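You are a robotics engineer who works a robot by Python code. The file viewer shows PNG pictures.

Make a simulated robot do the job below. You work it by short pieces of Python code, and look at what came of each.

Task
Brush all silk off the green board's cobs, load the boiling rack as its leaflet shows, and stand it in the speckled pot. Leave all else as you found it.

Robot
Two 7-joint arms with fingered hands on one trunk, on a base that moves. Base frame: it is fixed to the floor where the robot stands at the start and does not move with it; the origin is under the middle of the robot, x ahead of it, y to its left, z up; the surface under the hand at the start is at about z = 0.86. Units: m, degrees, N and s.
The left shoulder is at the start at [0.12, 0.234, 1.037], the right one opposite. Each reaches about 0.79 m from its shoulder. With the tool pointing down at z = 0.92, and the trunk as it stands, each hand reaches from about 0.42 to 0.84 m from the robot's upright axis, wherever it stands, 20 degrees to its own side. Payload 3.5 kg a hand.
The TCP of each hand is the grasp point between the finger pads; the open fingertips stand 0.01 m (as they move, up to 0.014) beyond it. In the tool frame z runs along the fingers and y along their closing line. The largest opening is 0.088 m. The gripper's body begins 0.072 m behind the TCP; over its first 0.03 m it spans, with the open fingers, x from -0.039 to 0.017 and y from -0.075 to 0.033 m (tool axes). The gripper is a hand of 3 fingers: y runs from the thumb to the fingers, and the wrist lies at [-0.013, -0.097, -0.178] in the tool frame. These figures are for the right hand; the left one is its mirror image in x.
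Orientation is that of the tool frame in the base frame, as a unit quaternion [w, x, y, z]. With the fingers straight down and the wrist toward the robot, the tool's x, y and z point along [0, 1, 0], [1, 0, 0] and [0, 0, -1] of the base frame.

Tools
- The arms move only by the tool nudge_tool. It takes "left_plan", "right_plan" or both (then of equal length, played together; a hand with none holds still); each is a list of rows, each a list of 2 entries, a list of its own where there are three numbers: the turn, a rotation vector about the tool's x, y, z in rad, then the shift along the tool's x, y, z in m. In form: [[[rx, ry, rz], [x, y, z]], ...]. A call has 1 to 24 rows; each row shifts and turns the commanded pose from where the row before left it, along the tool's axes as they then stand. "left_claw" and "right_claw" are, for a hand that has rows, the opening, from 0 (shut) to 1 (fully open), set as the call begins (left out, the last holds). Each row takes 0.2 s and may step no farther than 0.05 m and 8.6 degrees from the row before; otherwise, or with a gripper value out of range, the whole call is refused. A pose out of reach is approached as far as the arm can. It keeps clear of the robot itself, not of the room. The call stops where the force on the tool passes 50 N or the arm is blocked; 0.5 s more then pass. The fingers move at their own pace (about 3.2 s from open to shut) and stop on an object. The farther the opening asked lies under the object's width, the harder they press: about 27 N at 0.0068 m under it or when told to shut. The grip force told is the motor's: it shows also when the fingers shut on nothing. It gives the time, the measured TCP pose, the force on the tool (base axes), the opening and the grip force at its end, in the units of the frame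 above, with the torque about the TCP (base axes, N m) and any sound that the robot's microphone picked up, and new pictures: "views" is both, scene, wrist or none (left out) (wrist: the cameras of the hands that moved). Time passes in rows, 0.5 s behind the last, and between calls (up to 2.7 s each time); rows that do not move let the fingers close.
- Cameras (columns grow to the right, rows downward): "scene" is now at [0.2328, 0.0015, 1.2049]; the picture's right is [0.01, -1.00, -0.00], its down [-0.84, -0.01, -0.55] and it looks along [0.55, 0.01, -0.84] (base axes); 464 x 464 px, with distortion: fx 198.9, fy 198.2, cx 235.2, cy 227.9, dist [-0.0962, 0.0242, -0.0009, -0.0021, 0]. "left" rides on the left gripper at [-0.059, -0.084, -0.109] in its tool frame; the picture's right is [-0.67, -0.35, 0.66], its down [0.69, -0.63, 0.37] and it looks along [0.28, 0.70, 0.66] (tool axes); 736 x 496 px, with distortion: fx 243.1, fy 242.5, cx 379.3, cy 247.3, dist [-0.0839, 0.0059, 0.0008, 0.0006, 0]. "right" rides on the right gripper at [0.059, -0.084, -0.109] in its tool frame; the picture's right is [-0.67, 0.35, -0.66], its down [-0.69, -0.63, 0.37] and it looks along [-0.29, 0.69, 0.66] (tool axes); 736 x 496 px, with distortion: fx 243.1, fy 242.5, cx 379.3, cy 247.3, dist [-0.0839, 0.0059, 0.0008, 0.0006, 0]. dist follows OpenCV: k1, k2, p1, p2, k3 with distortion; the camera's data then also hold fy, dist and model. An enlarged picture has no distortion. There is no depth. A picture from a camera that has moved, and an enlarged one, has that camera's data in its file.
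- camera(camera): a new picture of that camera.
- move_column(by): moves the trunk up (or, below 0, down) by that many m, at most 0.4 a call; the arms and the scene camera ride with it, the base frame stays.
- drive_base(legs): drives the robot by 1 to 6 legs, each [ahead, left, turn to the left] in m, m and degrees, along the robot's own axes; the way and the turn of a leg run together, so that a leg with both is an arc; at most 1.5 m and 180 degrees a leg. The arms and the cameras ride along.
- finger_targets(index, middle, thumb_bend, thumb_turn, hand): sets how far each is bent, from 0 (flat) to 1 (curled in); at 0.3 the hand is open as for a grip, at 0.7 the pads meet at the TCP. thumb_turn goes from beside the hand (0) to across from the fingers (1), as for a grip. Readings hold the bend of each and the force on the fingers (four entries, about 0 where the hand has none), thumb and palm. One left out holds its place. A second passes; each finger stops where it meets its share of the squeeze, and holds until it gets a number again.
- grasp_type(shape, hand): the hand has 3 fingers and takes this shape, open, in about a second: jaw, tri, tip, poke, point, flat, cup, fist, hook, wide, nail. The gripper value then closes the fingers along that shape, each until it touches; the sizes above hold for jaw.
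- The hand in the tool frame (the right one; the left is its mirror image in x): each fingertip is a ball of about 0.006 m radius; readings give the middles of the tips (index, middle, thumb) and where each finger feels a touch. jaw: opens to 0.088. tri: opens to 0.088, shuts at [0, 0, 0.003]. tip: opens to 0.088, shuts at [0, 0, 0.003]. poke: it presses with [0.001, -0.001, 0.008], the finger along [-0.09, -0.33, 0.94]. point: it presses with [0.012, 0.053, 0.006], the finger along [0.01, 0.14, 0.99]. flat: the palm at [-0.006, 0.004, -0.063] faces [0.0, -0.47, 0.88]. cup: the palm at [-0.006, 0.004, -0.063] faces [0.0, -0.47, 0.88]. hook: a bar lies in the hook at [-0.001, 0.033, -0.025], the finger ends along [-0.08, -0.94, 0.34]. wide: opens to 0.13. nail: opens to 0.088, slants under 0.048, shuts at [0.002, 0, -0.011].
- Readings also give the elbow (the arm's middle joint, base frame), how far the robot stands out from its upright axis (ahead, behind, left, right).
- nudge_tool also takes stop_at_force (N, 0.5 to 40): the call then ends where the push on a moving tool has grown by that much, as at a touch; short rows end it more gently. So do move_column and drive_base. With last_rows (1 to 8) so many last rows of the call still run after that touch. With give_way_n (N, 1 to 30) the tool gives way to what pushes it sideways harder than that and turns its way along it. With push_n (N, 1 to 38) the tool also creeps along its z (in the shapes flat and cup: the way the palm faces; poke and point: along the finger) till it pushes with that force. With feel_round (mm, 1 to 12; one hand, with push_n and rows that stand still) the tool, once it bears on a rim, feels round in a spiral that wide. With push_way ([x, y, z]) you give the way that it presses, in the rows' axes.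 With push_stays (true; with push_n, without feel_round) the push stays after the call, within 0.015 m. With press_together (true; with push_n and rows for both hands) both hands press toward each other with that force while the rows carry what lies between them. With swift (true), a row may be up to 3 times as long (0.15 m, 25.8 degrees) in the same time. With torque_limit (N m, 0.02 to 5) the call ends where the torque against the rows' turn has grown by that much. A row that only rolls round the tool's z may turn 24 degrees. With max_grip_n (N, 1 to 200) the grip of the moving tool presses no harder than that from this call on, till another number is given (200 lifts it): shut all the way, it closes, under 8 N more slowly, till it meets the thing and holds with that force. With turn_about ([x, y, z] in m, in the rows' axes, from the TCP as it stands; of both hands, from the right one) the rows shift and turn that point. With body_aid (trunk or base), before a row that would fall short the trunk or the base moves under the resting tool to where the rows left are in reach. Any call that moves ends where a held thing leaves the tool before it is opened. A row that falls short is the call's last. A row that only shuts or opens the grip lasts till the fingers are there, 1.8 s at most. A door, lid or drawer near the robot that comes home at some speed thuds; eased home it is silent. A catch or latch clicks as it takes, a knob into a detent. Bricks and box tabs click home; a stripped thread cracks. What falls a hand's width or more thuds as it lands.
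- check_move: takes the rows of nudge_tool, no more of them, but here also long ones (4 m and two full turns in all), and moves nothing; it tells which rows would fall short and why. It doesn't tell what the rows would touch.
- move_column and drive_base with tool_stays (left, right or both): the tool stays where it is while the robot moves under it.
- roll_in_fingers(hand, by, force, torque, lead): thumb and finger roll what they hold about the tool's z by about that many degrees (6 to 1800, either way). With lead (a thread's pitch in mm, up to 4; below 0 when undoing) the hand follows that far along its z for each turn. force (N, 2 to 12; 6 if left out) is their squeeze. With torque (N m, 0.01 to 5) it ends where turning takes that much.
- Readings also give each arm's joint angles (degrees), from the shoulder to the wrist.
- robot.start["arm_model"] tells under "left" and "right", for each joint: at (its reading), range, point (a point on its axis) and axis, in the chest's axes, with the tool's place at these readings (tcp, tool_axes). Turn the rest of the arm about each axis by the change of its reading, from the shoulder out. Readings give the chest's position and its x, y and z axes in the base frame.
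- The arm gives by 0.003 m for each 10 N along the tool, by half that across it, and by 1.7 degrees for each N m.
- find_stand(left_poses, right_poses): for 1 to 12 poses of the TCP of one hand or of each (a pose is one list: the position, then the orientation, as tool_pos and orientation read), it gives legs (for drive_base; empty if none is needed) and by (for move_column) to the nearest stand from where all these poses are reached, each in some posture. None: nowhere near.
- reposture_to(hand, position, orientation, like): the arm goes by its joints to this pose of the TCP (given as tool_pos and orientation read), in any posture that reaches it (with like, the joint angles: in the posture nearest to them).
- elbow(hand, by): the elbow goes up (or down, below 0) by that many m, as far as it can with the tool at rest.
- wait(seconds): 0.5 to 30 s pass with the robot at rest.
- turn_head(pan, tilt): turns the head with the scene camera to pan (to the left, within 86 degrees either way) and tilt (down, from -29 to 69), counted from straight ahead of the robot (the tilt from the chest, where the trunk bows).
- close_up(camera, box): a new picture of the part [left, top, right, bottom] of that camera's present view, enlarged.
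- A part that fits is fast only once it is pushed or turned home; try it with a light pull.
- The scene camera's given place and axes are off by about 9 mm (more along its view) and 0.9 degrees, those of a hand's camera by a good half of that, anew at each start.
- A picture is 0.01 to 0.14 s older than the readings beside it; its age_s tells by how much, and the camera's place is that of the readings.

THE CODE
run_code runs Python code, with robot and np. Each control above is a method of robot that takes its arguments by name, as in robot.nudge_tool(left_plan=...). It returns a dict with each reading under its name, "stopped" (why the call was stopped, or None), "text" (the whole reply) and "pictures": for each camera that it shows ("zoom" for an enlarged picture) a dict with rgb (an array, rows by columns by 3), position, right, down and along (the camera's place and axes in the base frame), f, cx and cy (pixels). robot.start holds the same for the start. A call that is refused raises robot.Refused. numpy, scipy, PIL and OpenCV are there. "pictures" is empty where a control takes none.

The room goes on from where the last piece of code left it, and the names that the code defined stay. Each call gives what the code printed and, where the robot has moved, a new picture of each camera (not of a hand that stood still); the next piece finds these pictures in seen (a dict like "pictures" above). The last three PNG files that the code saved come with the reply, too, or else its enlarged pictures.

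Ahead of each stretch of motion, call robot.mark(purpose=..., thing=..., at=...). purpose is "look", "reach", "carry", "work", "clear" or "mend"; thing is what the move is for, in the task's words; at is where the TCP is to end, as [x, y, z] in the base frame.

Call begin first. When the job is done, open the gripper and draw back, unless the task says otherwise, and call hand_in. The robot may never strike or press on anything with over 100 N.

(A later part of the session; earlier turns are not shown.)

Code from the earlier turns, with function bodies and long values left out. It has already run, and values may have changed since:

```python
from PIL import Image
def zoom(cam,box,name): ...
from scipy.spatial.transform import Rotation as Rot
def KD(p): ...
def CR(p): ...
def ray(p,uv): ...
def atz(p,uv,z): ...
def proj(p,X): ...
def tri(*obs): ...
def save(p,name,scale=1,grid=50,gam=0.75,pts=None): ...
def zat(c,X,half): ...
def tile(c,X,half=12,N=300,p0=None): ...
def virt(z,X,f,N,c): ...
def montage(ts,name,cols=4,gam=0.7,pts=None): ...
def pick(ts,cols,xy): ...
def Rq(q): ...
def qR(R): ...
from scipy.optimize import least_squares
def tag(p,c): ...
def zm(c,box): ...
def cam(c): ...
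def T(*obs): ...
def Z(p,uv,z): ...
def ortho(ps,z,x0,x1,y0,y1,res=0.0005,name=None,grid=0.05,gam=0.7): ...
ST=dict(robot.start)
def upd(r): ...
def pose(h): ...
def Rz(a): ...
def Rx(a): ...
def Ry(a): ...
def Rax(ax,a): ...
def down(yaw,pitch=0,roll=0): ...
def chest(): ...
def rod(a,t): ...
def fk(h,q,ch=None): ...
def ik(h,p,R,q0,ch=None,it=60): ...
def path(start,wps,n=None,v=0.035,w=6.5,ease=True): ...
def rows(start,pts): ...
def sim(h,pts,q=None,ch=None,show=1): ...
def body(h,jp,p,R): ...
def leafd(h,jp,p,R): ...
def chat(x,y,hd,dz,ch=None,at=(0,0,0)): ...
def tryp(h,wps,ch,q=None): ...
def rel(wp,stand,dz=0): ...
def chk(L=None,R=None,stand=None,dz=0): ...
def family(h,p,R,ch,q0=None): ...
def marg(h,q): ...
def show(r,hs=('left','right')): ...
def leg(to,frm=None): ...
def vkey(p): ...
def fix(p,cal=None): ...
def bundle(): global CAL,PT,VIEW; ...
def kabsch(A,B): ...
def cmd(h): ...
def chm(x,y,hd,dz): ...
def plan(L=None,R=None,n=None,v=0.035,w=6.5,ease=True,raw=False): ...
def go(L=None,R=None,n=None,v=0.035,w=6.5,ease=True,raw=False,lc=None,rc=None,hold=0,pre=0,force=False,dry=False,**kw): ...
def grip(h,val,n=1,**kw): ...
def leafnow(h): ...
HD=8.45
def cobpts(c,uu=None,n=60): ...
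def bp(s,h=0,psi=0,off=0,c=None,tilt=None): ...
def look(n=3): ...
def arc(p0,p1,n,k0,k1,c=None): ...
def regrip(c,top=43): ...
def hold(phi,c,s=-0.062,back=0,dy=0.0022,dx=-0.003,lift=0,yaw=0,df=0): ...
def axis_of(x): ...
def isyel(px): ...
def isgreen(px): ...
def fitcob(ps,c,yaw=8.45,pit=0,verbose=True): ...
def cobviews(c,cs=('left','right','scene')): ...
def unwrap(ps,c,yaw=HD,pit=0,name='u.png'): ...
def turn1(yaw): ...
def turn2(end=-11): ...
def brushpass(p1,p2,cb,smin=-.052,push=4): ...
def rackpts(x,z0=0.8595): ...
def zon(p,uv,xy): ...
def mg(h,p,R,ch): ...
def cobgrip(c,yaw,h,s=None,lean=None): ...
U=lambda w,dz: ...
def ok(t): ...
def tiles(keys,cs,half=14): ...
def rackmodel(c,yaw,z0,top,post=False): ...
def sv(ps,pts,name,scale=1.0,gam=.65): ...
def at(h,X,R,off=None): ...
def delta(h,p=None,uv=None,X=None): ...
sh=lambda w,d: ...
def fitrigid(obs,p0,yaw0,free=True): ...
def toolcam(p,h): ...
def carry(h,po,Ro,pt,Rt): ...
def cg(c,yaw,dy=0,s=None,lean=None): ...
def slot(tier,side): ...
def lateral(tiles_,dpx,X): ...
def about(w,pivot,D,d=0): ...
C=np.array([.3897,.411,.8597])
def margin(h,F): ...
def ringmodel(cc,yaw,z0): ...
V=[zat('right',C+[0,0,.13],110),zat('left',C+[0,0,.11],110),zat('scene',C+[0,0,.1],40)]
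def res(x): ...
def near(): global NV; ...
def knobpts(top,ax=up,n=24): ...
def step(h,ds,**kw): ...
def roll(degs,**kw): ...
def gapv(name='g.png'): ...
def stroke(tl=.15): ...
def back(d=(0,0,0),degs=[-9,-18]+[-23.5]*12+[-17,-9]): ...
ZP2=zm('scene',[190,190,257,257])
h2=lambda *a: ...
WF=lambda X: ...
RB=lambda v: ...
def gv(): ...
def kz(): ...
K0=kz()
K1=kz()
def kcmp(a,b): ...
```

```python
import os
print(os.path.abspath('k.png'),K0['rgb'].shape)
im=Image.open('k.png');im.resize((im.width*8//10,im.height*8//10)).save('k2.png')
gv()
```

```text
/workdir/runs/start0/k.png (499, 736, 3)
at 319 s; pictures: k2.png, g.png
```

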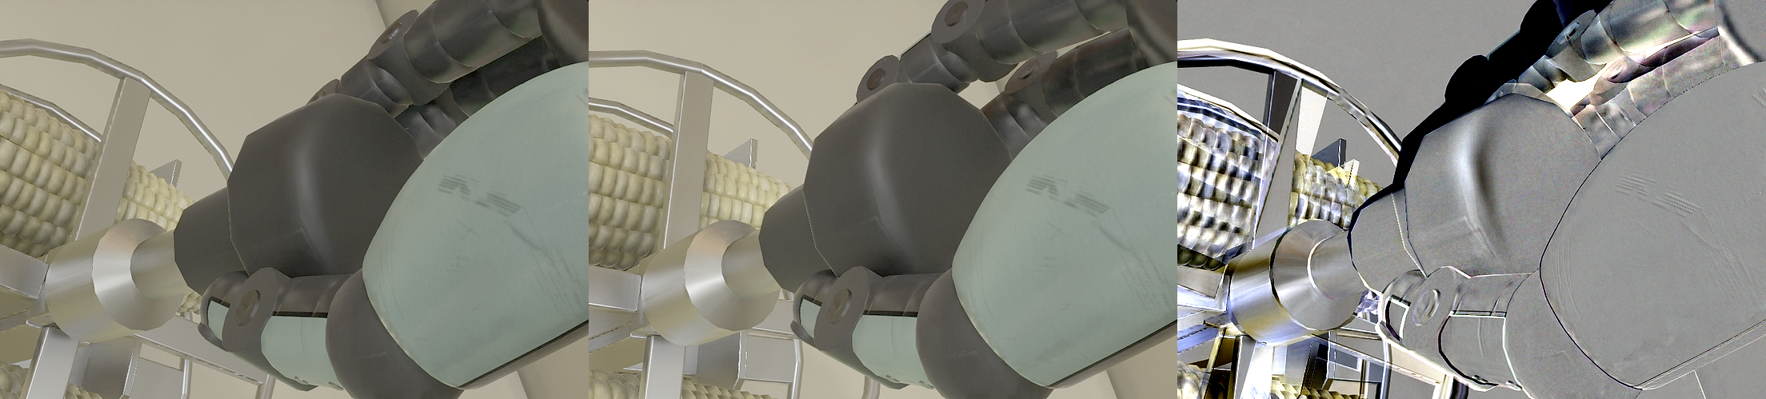

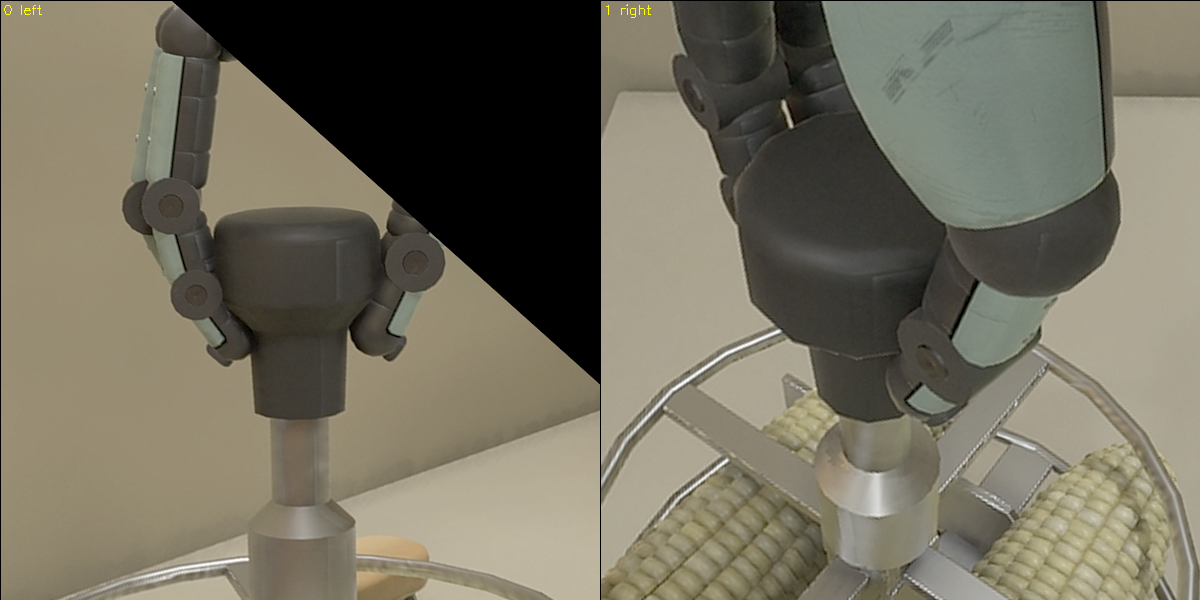

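```python
r=show(robot.move_column(by=.2));print(ST['right_fingertips'],ST['trunk travel left (down, up)'],ST['stands out'])
gv()
```

```text
t 322.4 stopped None base [-0.0896, 0.3018, 24.6] chest [-0.109, 0.2918, 1.3767]
l [0.1758, 0.7094, 1.2581] [0.0, 0.854, 0.521, -0.001] F [0.4, 0.7, -0.4] T [0.0, 0.0, 0.0] gap 0.0531 g 0.1 [0.1, 0.1, 0.0, 0.0, 0.0, 0.0] q [47.0, 86.1, -34.8, 118.4, 121.6, -71.2, 10.8] elb [-0.1832, 0.829, 1.4007]
r [0.3913, 0.4135, 1.2918] [-0.001, 0.382, 0.924, 0.0] F [-0.9, 0.7, -14.3] T [-0.02, -0.03, 0.05] gap 0.0184 g 26.7 [26.1, 14.8, 0.0, 0.1, 26.4, 0.0] q [105.7, 61.6, -91.2, 111.9, -119.7, 66.0, -137.8] elb [0.312, 0.0495, 1.5155]
  > right_touch: [[0.0051, 0.0172, -0.0038], [-0.0089, 0.0105, 0.0023], [-0.0002, -0.0189, -0.0076]]
[[0.0044, 0.0148, 0.0033], [-0.0096, 0.0125, 0.0033], [-0.0009, -0.0177, 0.0014]] [-0.45, 0.005] [0.528, 0.262, 0.587, 0.465]
at 323 s; pictures: scene, right, left, g.png
```

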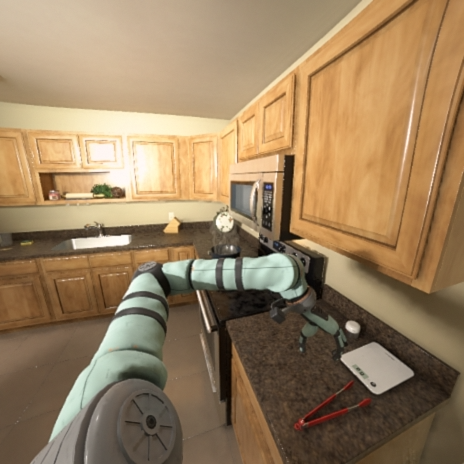

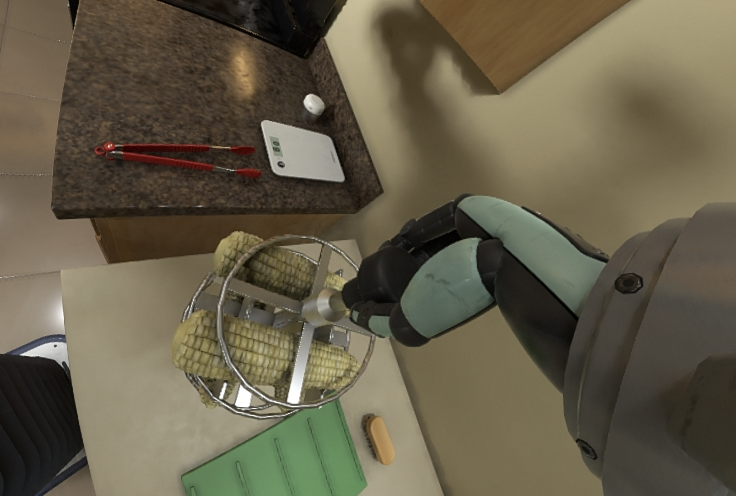

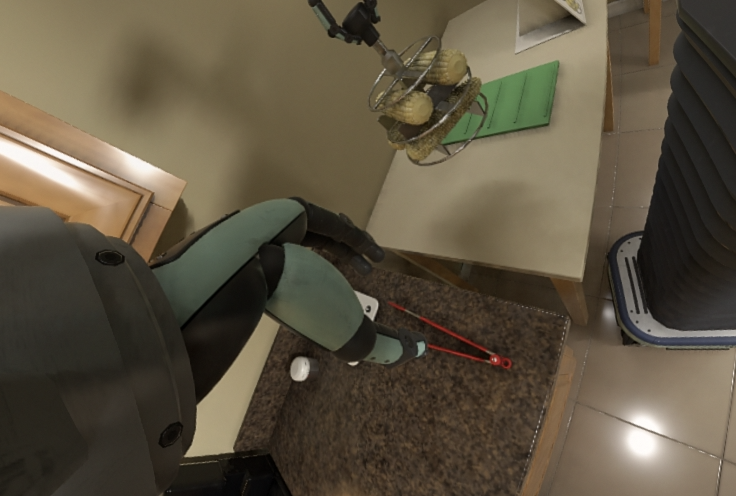

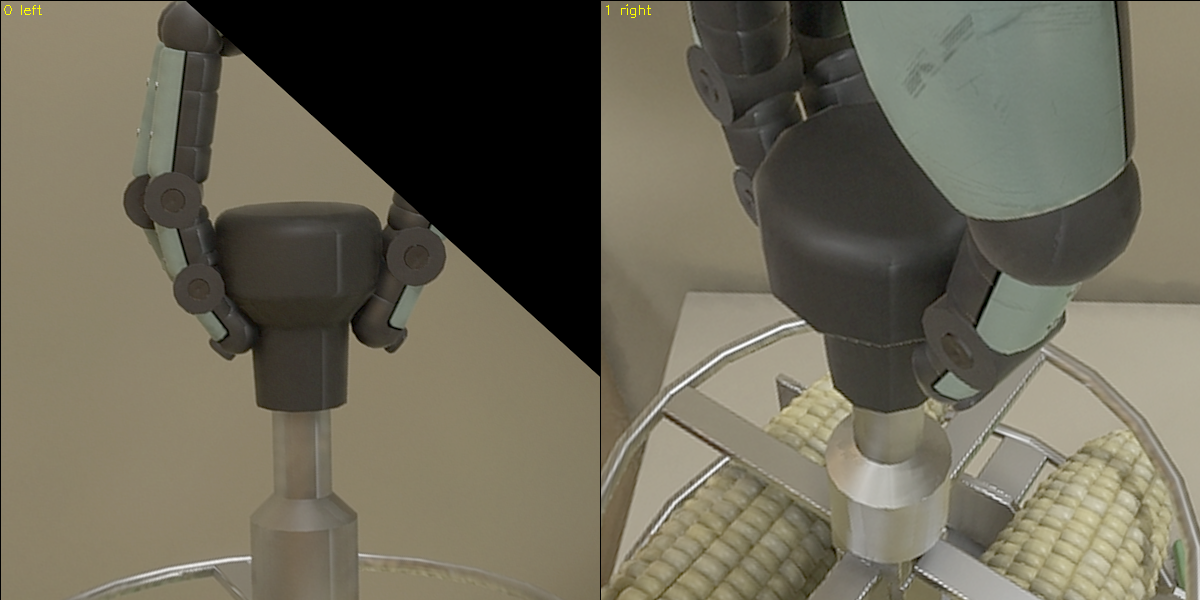

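```python
WW=lambda x_,y_,h_:(*(Rz(HD)@[x_,y_,0])[:2],HD+h_)
r=show(robot.turn_head(pan=85,tilt=20),[])
S4=cam('scene');Z4=zm('scene',[0,130,160,290])
l=leg(WW(-.27,.62,62));print(l)
r=show(robot.drive_base(legs=[l]));print(ST['right_fingertips'])
S5=cam('scene')
sv([S4,Z4],np.zeros((1,3)),'a.png',2);save(S5,'b.png',2,gam=.7)
gv()
```

```text
t 324.1 stopped None base [-0.0896, 0.3018, 24.6] chest [-0.1093, 0.2918, 1.3765]
  > right_touch: [[0.0044, 0.0177, -0.0038], [-0.0082, 0.0103, 0.0013], [-0.0004, -0.0185, -0.0086]]
[0.01962652499091909, 0.39200403057701316, 45.85]
t 327.2 stopped None base [-0.3592, 0.5776, 71.0] chest [-0.3715, 0.5523, 1.3757]
l [-0.4747, 1.0481, 1.2589] [0.001, 0.581, 0.814, -0.001] F [0.9, 0.3, 0.3] T [-0.03, -0.01, 0.01] gap 0.0531 g 0.0 [0.0, 0.1, 0.1, 0.0, 0.0, 0.1] q [47.2, 86.0, -34.8, 118.4, 121.7, -71.3, 10.9] elb [-0.8102, 0.8731, 1.3984]
r [-0.1111, 0.9992, 1.2931] [0.001, -0.01, 1.0, -0.001] F [-1.1, 0.4, -13.7] T [0.01, -0.01, 0.05] gap 0.0186 g 27.1 [24.9, 13.2, 0.0, 0.0, 25.2, 0.0] q [105.8, 61.6, -91.2, 111.9, -119.6, 66.1, -137.9] elb [0.0992, 0.687, 1.5153]
  > right_touch: [[0.0044, 0.0164, -0.0042], [-0.0079, 0.0097, 0.0017], [-0.0006, -0.0196, -0.0086]]
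[[0.0044, 0.0148, 0.0033], [-0.0086, 0.0123, 0.0027], [-0.001, -0.018, 0.0008]]
at 329 s; pictures: scene, right, left, a.png, b.png, g.png
```

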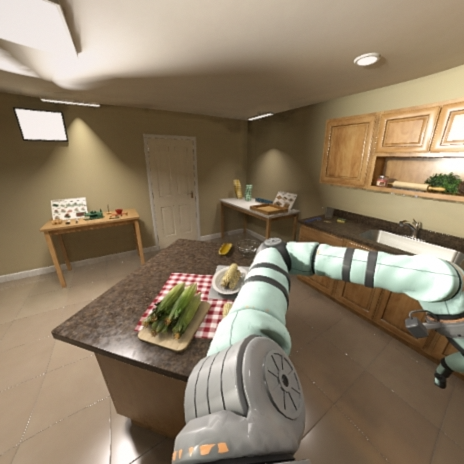

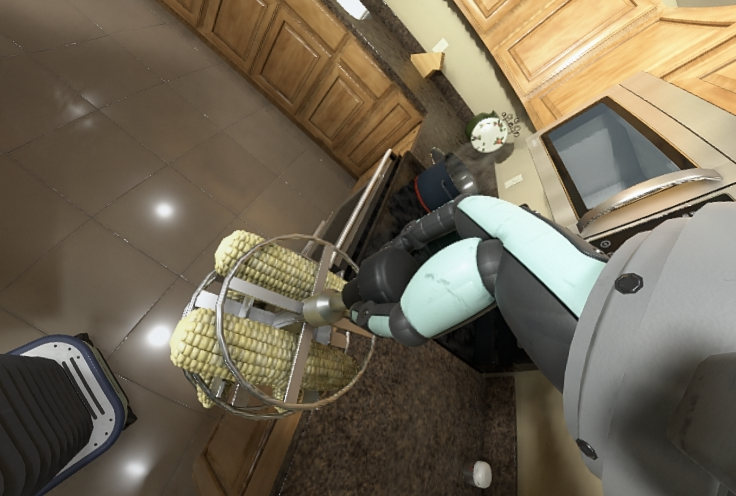

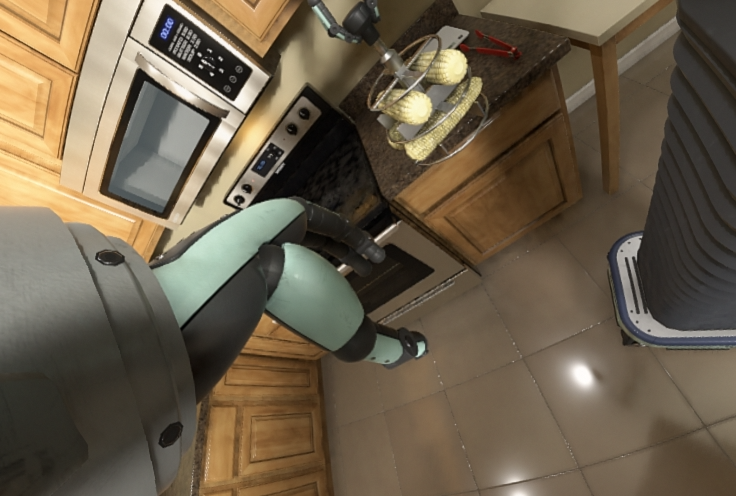

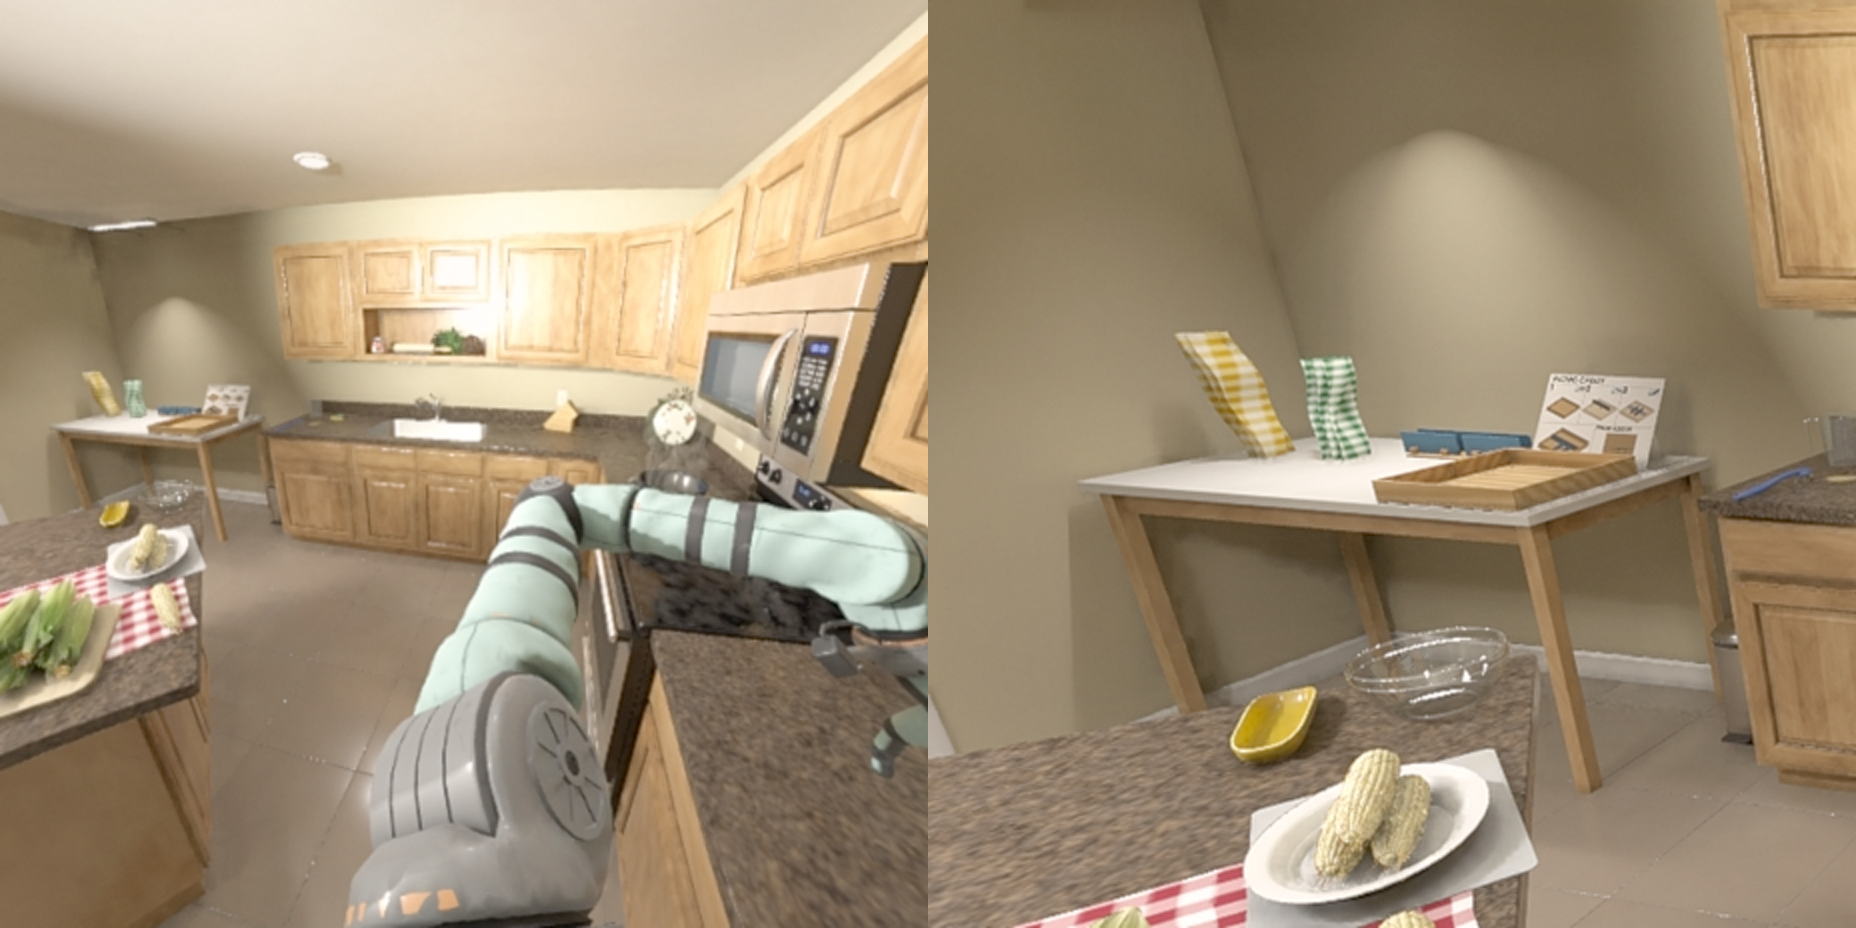

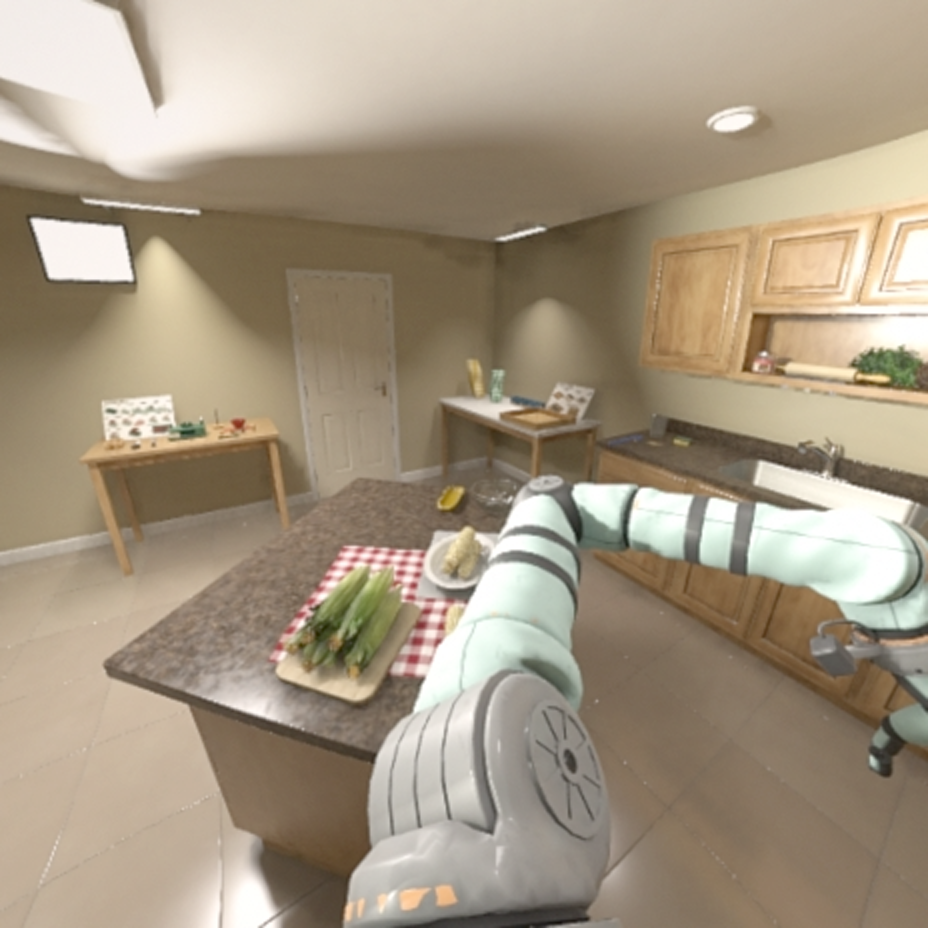

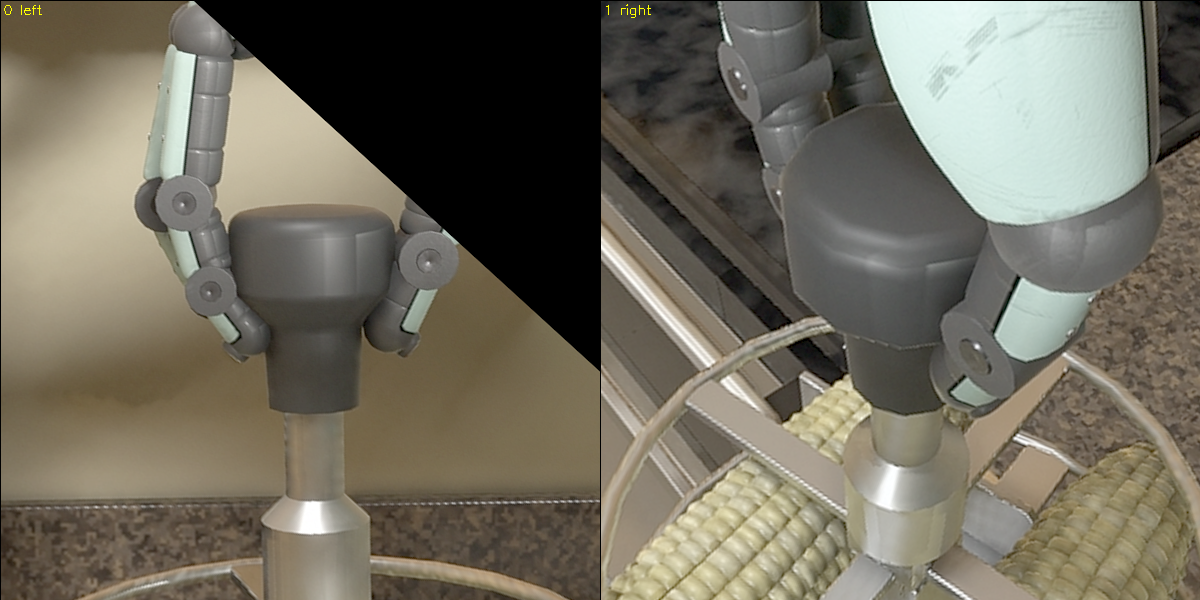

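```python
PC=Rz(HD)@[.40,1.84,1.08]
def potpts(c_,r_=.122,zb=.918): return np.array([[c_[0]+rr*np.cos(t),c_[1]+rr*np.sin(t),zz] for rr,zz in ((r_,c_[2]),(r_-.004,zb+.006)) for t in np.linspace(0,6.28,48)])
ZP3=zat('right',PC-[0,0,.07],55)
sv([ZP3,ZP2],potpts(PC),'a.png',1.5)
x,y,hd=ST['robot x, y, heading']
print(chk(R=[(RB([.484,-.098,1.33]),down(hd+20.4)),(RB([.60,-.11,1.33]),down(hd+15)),(RB([.60,-.11,1.13]),down(hd+15))]))
```

```text
every row is in reach
at 329 s; pictures: scene, a.png
```

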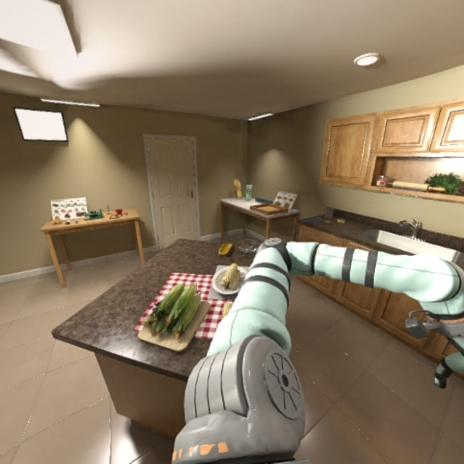

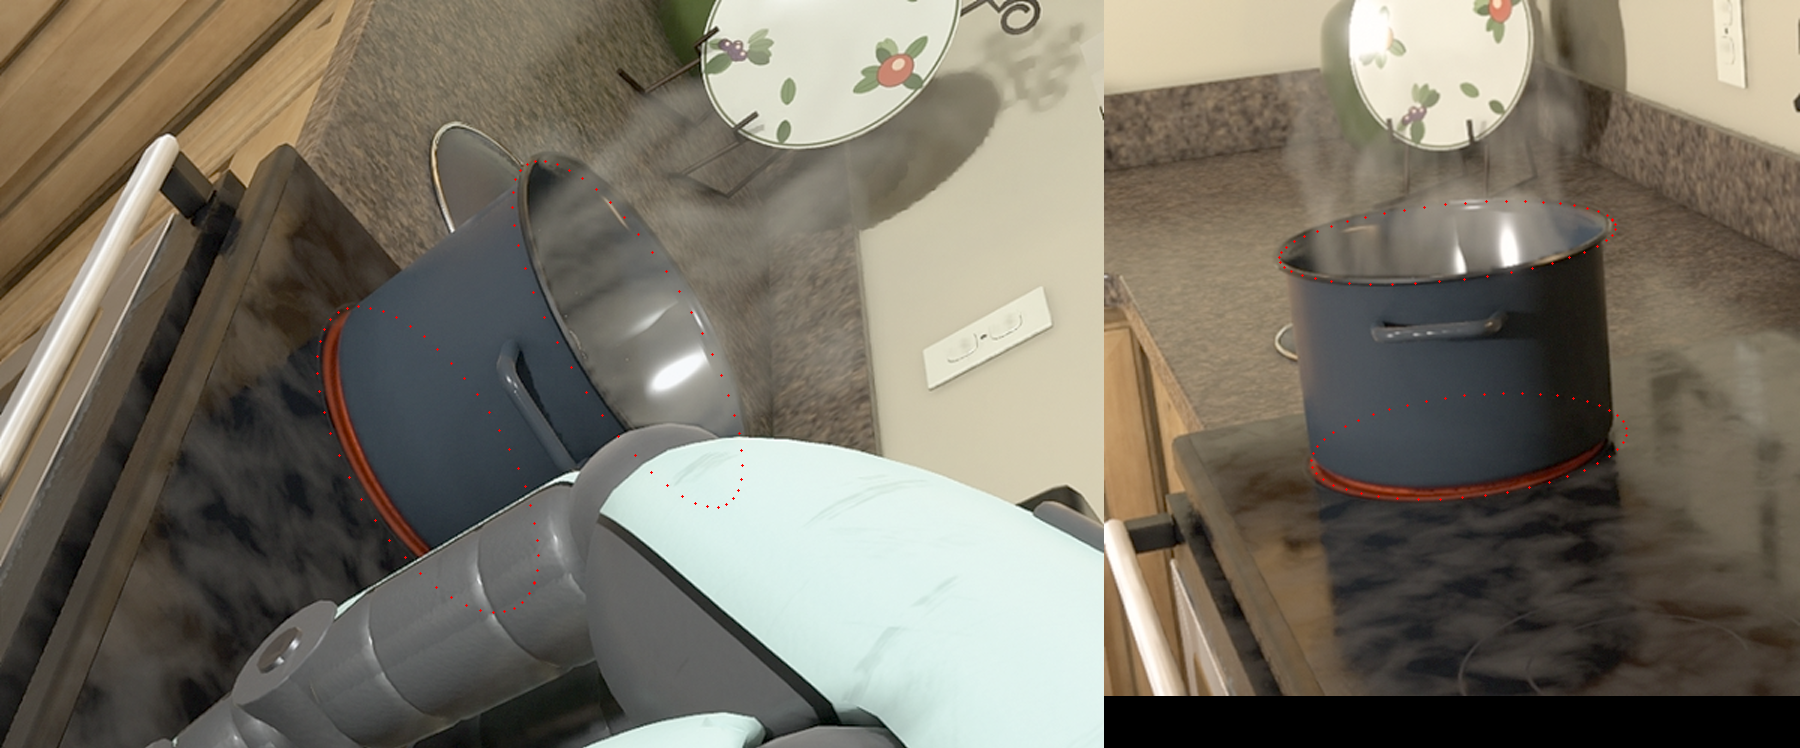

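```python
print('island corner',WF(Z(S4,h2(197,675),.915)))
l=leg(WW(-.215,1.955,0));print(l)
for f_ in np.linspace(0,1,6):
    th=l[2]*f_;d_=Rz(hd+th/2)@np.array([l[0],l[1],0])*f_*np.sinc(np.radians(th)/2/np.pi);b_=np.array([x,y,0])+d_
    print(WF(b_),round(hd+th-HD),WF(b_+Rz(hd+th)@[.484,-.098,0]))
r=step('right',[[0,0,v] for v in (.004,.009,.012,.009,.004)])
r=show(robot.turn_head(pan=-8,tilt=42),[])
r=show(robot.drive_base(legs=[l]));print(ST['right_fingertips'])
gv()
V=[zat('scene',PC,75),zat('right',PC,170),zat('left',PC,130)]
sv(V,potpts(PC),'a.png',1.0)
```

```text
island corner [-0.75   0.887  0.915]
[0.7762743206340155, 1.1657500023652319, -62.55]
[-0.27   0.624  0.   ] 63 [0.04  1.008 0.   ]
[-0.378  0.882  0.   ] 50 [0.008 1.19  0.   ]
[-0.427  1.157  0.   ] 38 [0.016 1.374 0.   ]
[-0.416  1.437  0.   ] 25 [0.064 1.553 0.   ]
[-0.344  1.707  0.   ] 13 [0.15  1.716 0.   ]
[-0.215  1.955  0.   ] 0 [0.269 1.857 0.   ]
t 330.7 stopped None base [-0.3591, 0.5776, 71.0] chest [-0.3688, 0.5523, 1.3755]
r [-0.1102, 0.9956, 1.3331] [0.0, -0.01, 1.0, 0.0] F [0.5, -0.2, -14.3] T [0.03, -0.1, 0.0] gap 0.0189 g 26.8 [26.2, 14.8, 0.1, 0.1, 26.0, 0.1] q [109.8, 62.6, -89.4, 109.8, -114.2, 69.5, -143.2] elb [0.0948, 0.6796, 1.5358]
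  > right_touch: [[0.0038, 0.0155, -0.0042], [-0.008, 0.0103, 0.0015], [-0.0012, -0.0191, -0.0081]]
  > right joints allow a turn about the tool's z of: [330.0, -20.0]
t 333.1 stopped None base [-0.3591, 0.5776, 71.0] chest [-0.3687, 0.5523, 1.3755]
  > right_touch: [[0.004, 0.0155, -0.0039], [-0.008, 0.01, 0.0021], [-0.0017, -0.0194, -0.0091]]
t 340.7 stopped None base [-0.5911, 1.9068, 12.8] chest [-0.6117, 1.9068, 1.3754]
l [-0.2464, 2.2553, 1.2598] [0.001, 0.904, 0.428, -0.001] F [-0.3, 0.3, 0.1] T [-0.02, 0.01, 0.02] gap 0.0531 g 0.0 [0.0, 0.1, 0.0, 0.0, 0.0, 0.0] q [47.2, 86.1, -34.8, 118.4, 121.7, -71.3, 11.0] elb [-0.5768, 2.4497, 1.4006]
r [-0.0995, 1.9201, 1.3315] [-0.001, 0.477, 0.879, 0.0] F [-0.6, 0.6, -13.8] T [-0.03, -0.05, -0.03] gap 0.019 g 27.0 [24.6, 11.1, 0.0, 0.0, 24.9, 0.0] q [109.7, 62.6, -89.4, 109.8, -114.3, 69.5, -143.1] elb [-0.2591, 1.5803, 1.5334]
  > right_touch: [[0.0059, 0.0158, -0.003], [-0.0064, 0.0099, 0.0016], [-0.0007, -0.0186, -0.0094]]
  > cut short: leg 1
[[0.0057, 0.0142, 0.0039], [-0.0086, 0.0123, 0.0027], [0.0005, -0.0186, 0.0017]]
Traceback (most recent call last):
  File "code140", line 9, in <module>
    gv()
    ~~^^
  File "code133", line 5, in gv
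    montage([('left',tile('left',P,40,600)),('right',tile('right',P,80,600))],'g.png',cols=2,gam=.6)
    ~~~~~~~^^^^^^^^^^^^^^^^^^^^^^^^^^^^^^^^^^^^^^^^^^^^^^^^^^^^^^^^^^^^^^^^^^^^^^^^^^^^^^^^^^^^^^^^^
  File "code10", line 19, in montage
    N=ts[0][1]['rgb'].shape[0];rows=(len(ts)+cols-1)//cols
      ~~~~~~~~^^^^^^^
TypeError: 'NoneType' object is not subscriptable
at 341 s; pictures: scene, right, left, 1753_zoom.png
```

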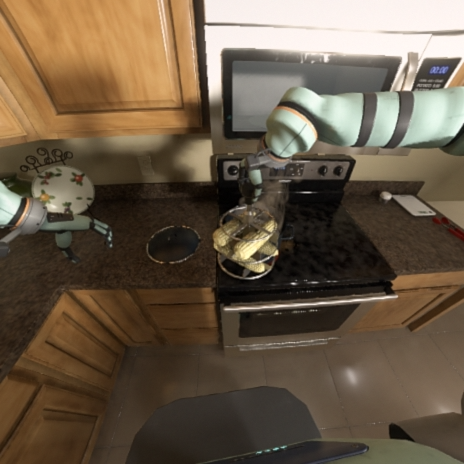

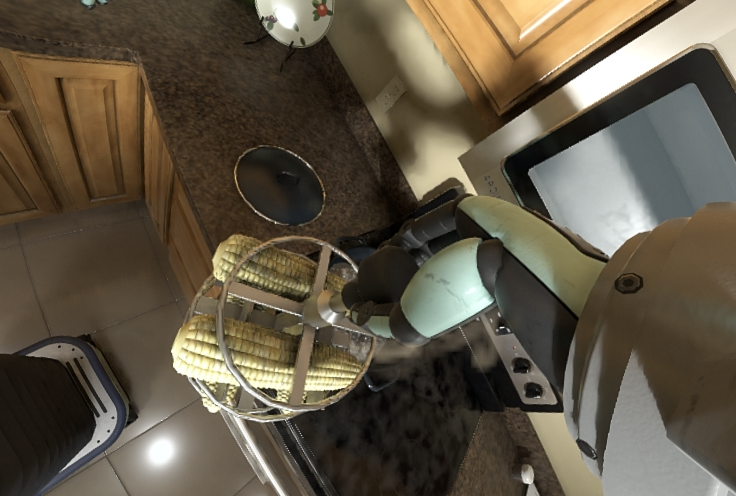

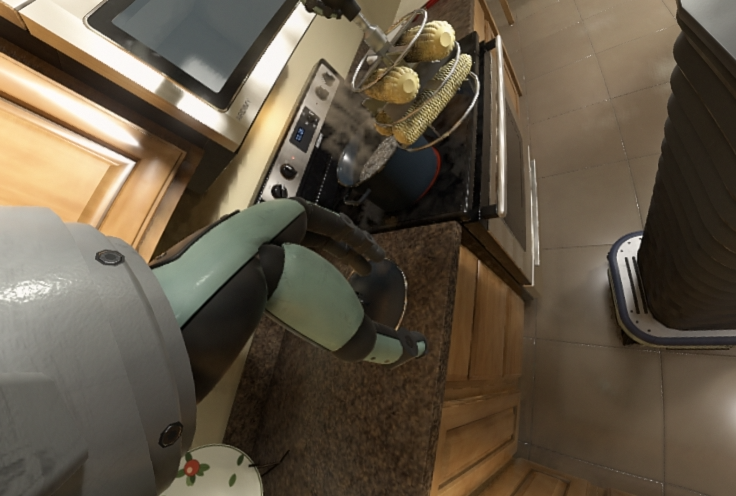

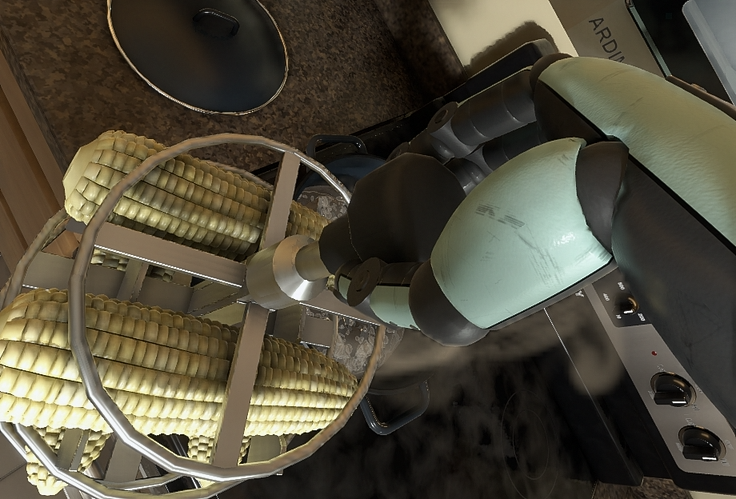

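```python
print([l for l in r['text'].split('\n') if not l.startswith(('left_','right_'))])
x,y,hd=ST['robot x, y, heading'];print(WF([x,y,0]),hd-HD)
V=[zat('scene',PC,60),zat('right',PC,130),zat('left',PC,110)]
MW=np.array([Rz(HD)@[.473,yy,1.326] for yy in np.linspace(1.26,2.0,38)]+[Rz(HD)@[.473,2.0,zz] for zz in np.linspace(1.326,1.74,20)])
sv(V[:2],np.vstack([potpts(PC),MW]),'a.png',1.5);sv(V[2:],np.vstack([potpts(PC),MW]),'b.png',2)
VA=[cam('scene'),cam('right'),cam('left')];sv(VA,MW,'c.png',1)
```

```text
['t: 340.7', 'trunk travel left (down, up): [-0.45, 0.004]', 'robot x, y, heading: [-0.5911, 1.9068, 12.8]', 'stands out: [0.527, 0.26, 0.588, 0.462]', 'chest position: [-0.6117, 1.9068, 1.3754]', 'chest axes: [[0.9754, 0.2205, -0.0042], [-0.2205, 0.9754, -0.0012], [0.0039, 0.0021, 1.0]]', 'head pan, tilt: [-8.0, 42.1]', 'cut short: leg 1']
[-0.304  1.973  0.   ] 4.350000000000001
at 341 s; pictures: a.png, b.png, c.png
```

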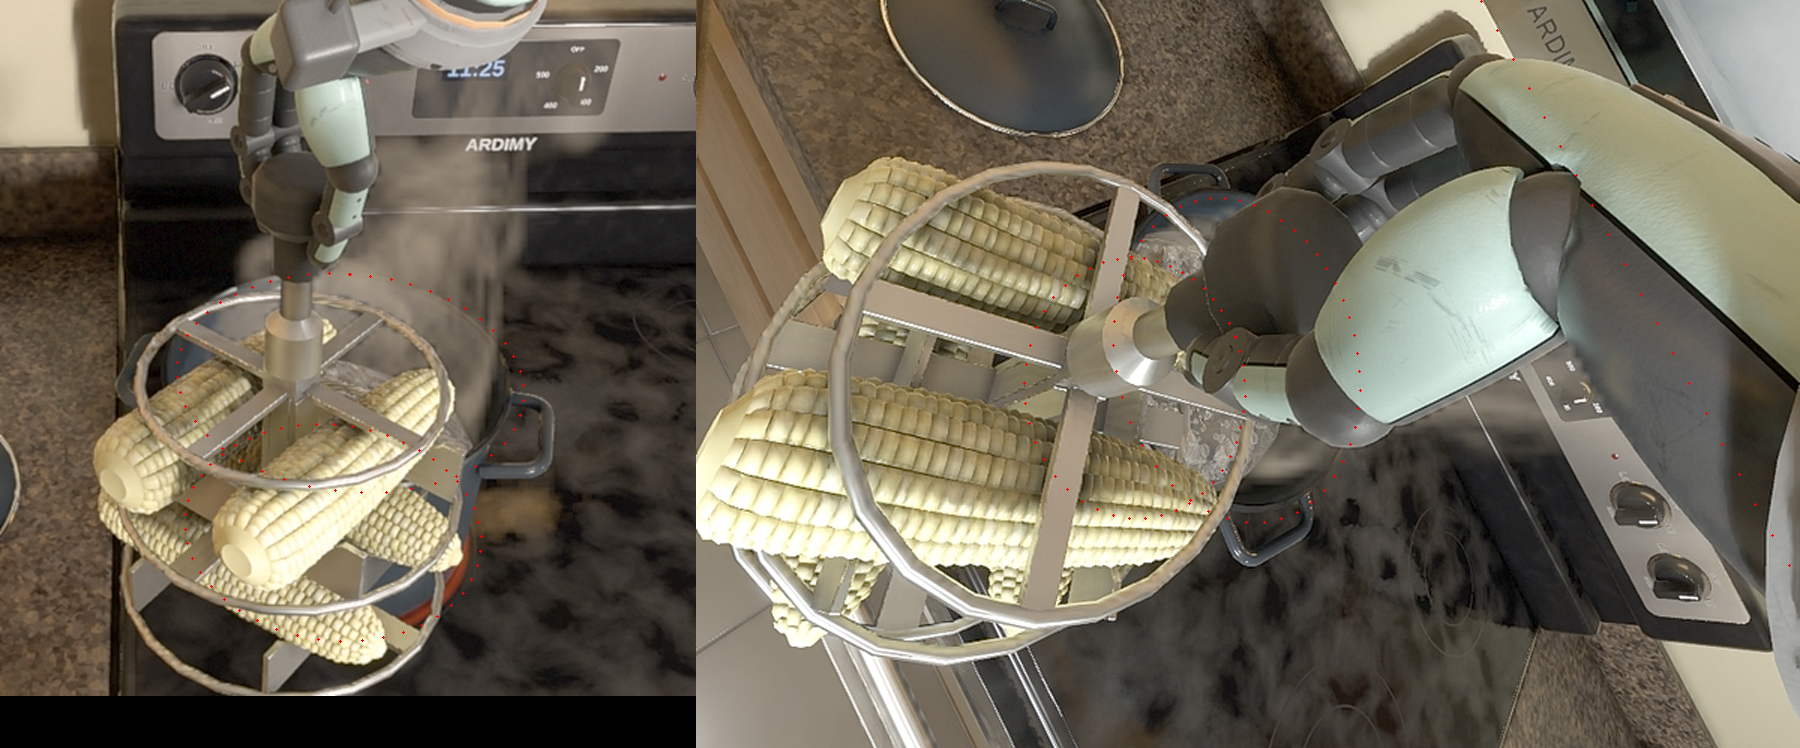

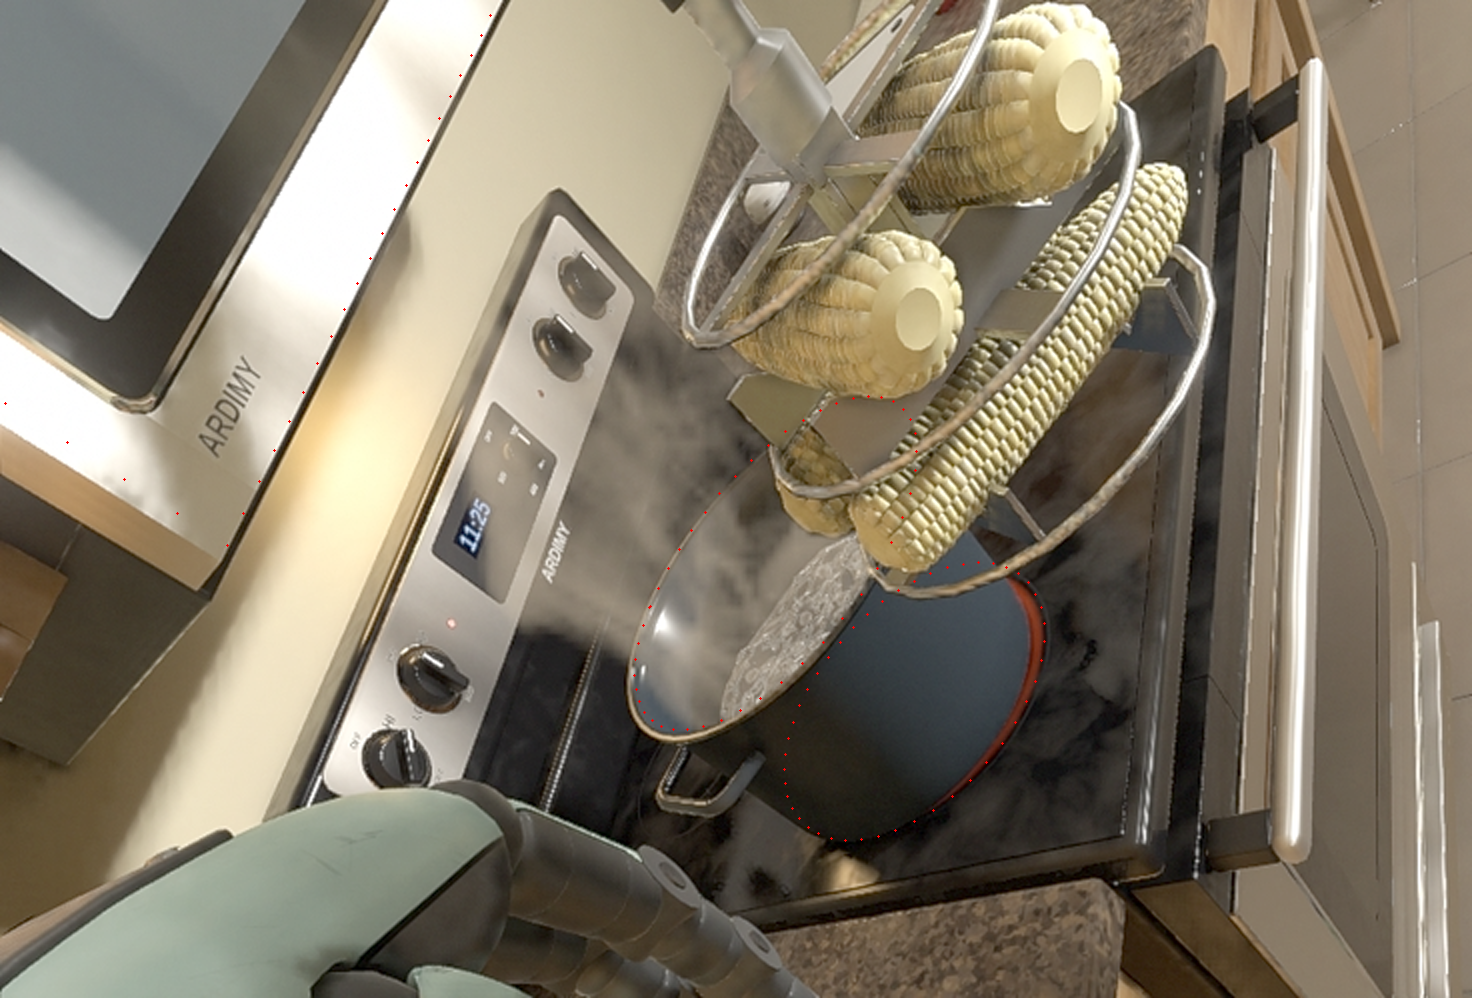

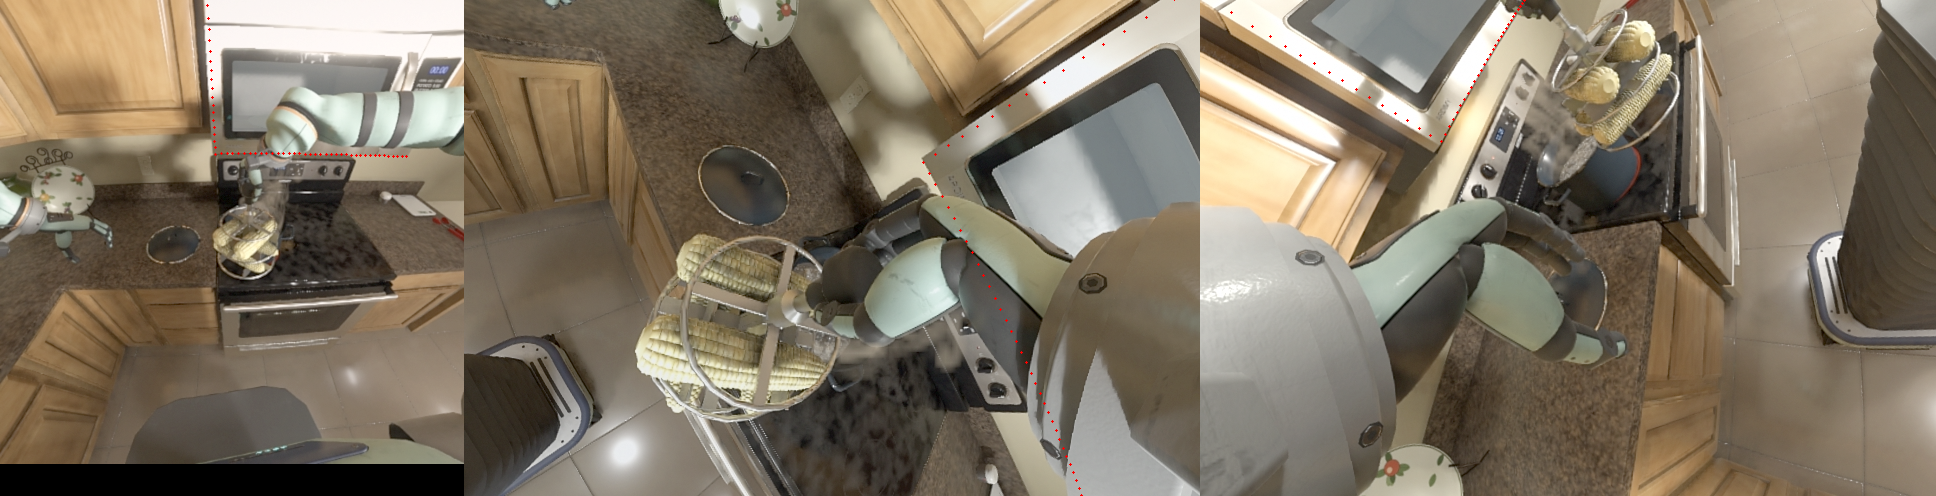

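```python
def fitcircle(obs,c0,r0,tilt=False,fixr=False):
    rr=[(fix(p)['position'],ray(fix(p),uv)) for p,uv in obs];tt=np.linspace(0,2*np.pi,1500)
    def cp(x_): return x_[:3]+(Rot.from_rotvec([x_[4],x_[5],0]).as_matrix()@(x_[3]*np.array([np.cos(tt),np.sin(tt),0*tt]))).T
    def res(x_):
        Q=cp(x_);o=[]
        for o_,d_ in rr:
            k=np.argmin(np.linalg.norm(np.cross(Q-o_,d_),axis=1));t_=Q[(k+1)%1499]-Q[k-1];n_=np.cross(t_,d_);o.append((Q[k]-o_)@n_/np.linalg.norm(n_))
        return np.r_[o,(0 if tilt else 10)*x_[4:6],(10 if fixr else 0)*(x_[3]-r0)]
    s=least_squares(res,np.r_[c0,r0,0,0],diff_step=None);print(s.x.round(4),WF(s.x[:3]),np.abs(s.fun).max().round(4));return s.x
ob=[(V[2],np.array(a_)/2) for a_ in [(629,690),(640,725),(668,739),(720,728),(770,699),(820,649),(860,597),(640,618),(674,555),(720,492),(760,456)]]
ob+=[(V[0],np.array(a_)/1.5) for a_ in [(509,400),(497,440),(178,317),(225,287)]]
ob+=[(V[1],(np.array(a_)-[696,0])/1.5) for a_ in [(1152,207),(1205,190),(1250,508),(1300,490)]]
xx=fitcircle(ob,PC,.122);PC=xx[:3];PR=xx[3]
sv(V[:2],potpts(PC,PR)[:48],'a.png',1.5,gam=.45)
X,e=T((V[2],np.array((222,562))/2),(VA[1],(922-464,158)),(VA[0],(213,155)));print('mw corner',WF(X),e)
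P,R=pose('right');print('tcp',WF(P))
ob=[(V[2],np.array(a_)/2) for a_ in [(1190,262),(1208,310),(1185,390),(1120,478),(1040,550),(950,590),(895,587)]]+[(V[0],np.array(a_)/1.5) for a_ in [(125,590),(150,645),(220,688),(340,686),(410,648),(437,590)]]
bx=fitcircle(ob,P-[0,0,.21],.0835,fixr=True);print('bottom ring rel tcp',WF(bx[:3]-P))
for yw in (20,10,0):
    print(yw,chk(R=[(np.r_[PC[:2],1.32],down(hd+yw)),(np.r_[PC[:2],1.13],down(hd+yw))]))
```

```text
[ 0.1228  1.8891  1.0829  0.1222  0.     -0.    ] [0.399 1.851 1.083] 0.0036
mw corner [0.475 2.007 1.324] [0.0007, 0.003, 0.0035]
tcp [0.184 1.914 1.332]
[-0.1041  1.9192  1.1283  0.0835 -0.     -0.    ] [0.179 1.914 1.128] 0.0023
bottom ring rel tcp [-0.005 -0.    -0.203]
20 right hand would fall short: row 1, 2 (row 1: joint 7 at its end (1 is at the shoulder); short by 0.077 m and 0.0 degrees; another posture of the arm reaches the last pose; with body_aid the robot looks for a place from which the rows are in reach)
10 right hand would fall short: row 1, 2 (row 1: joint 7 at its end (1 is at the shoulder); short by 0.03 m and 1.0 degrees; another posture of the arm reaches the last pose; with body_aid the robot looks for a place from which the rows are in reach)
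0 every row is in reach
at 341 s; pictures: scene, a.png
```

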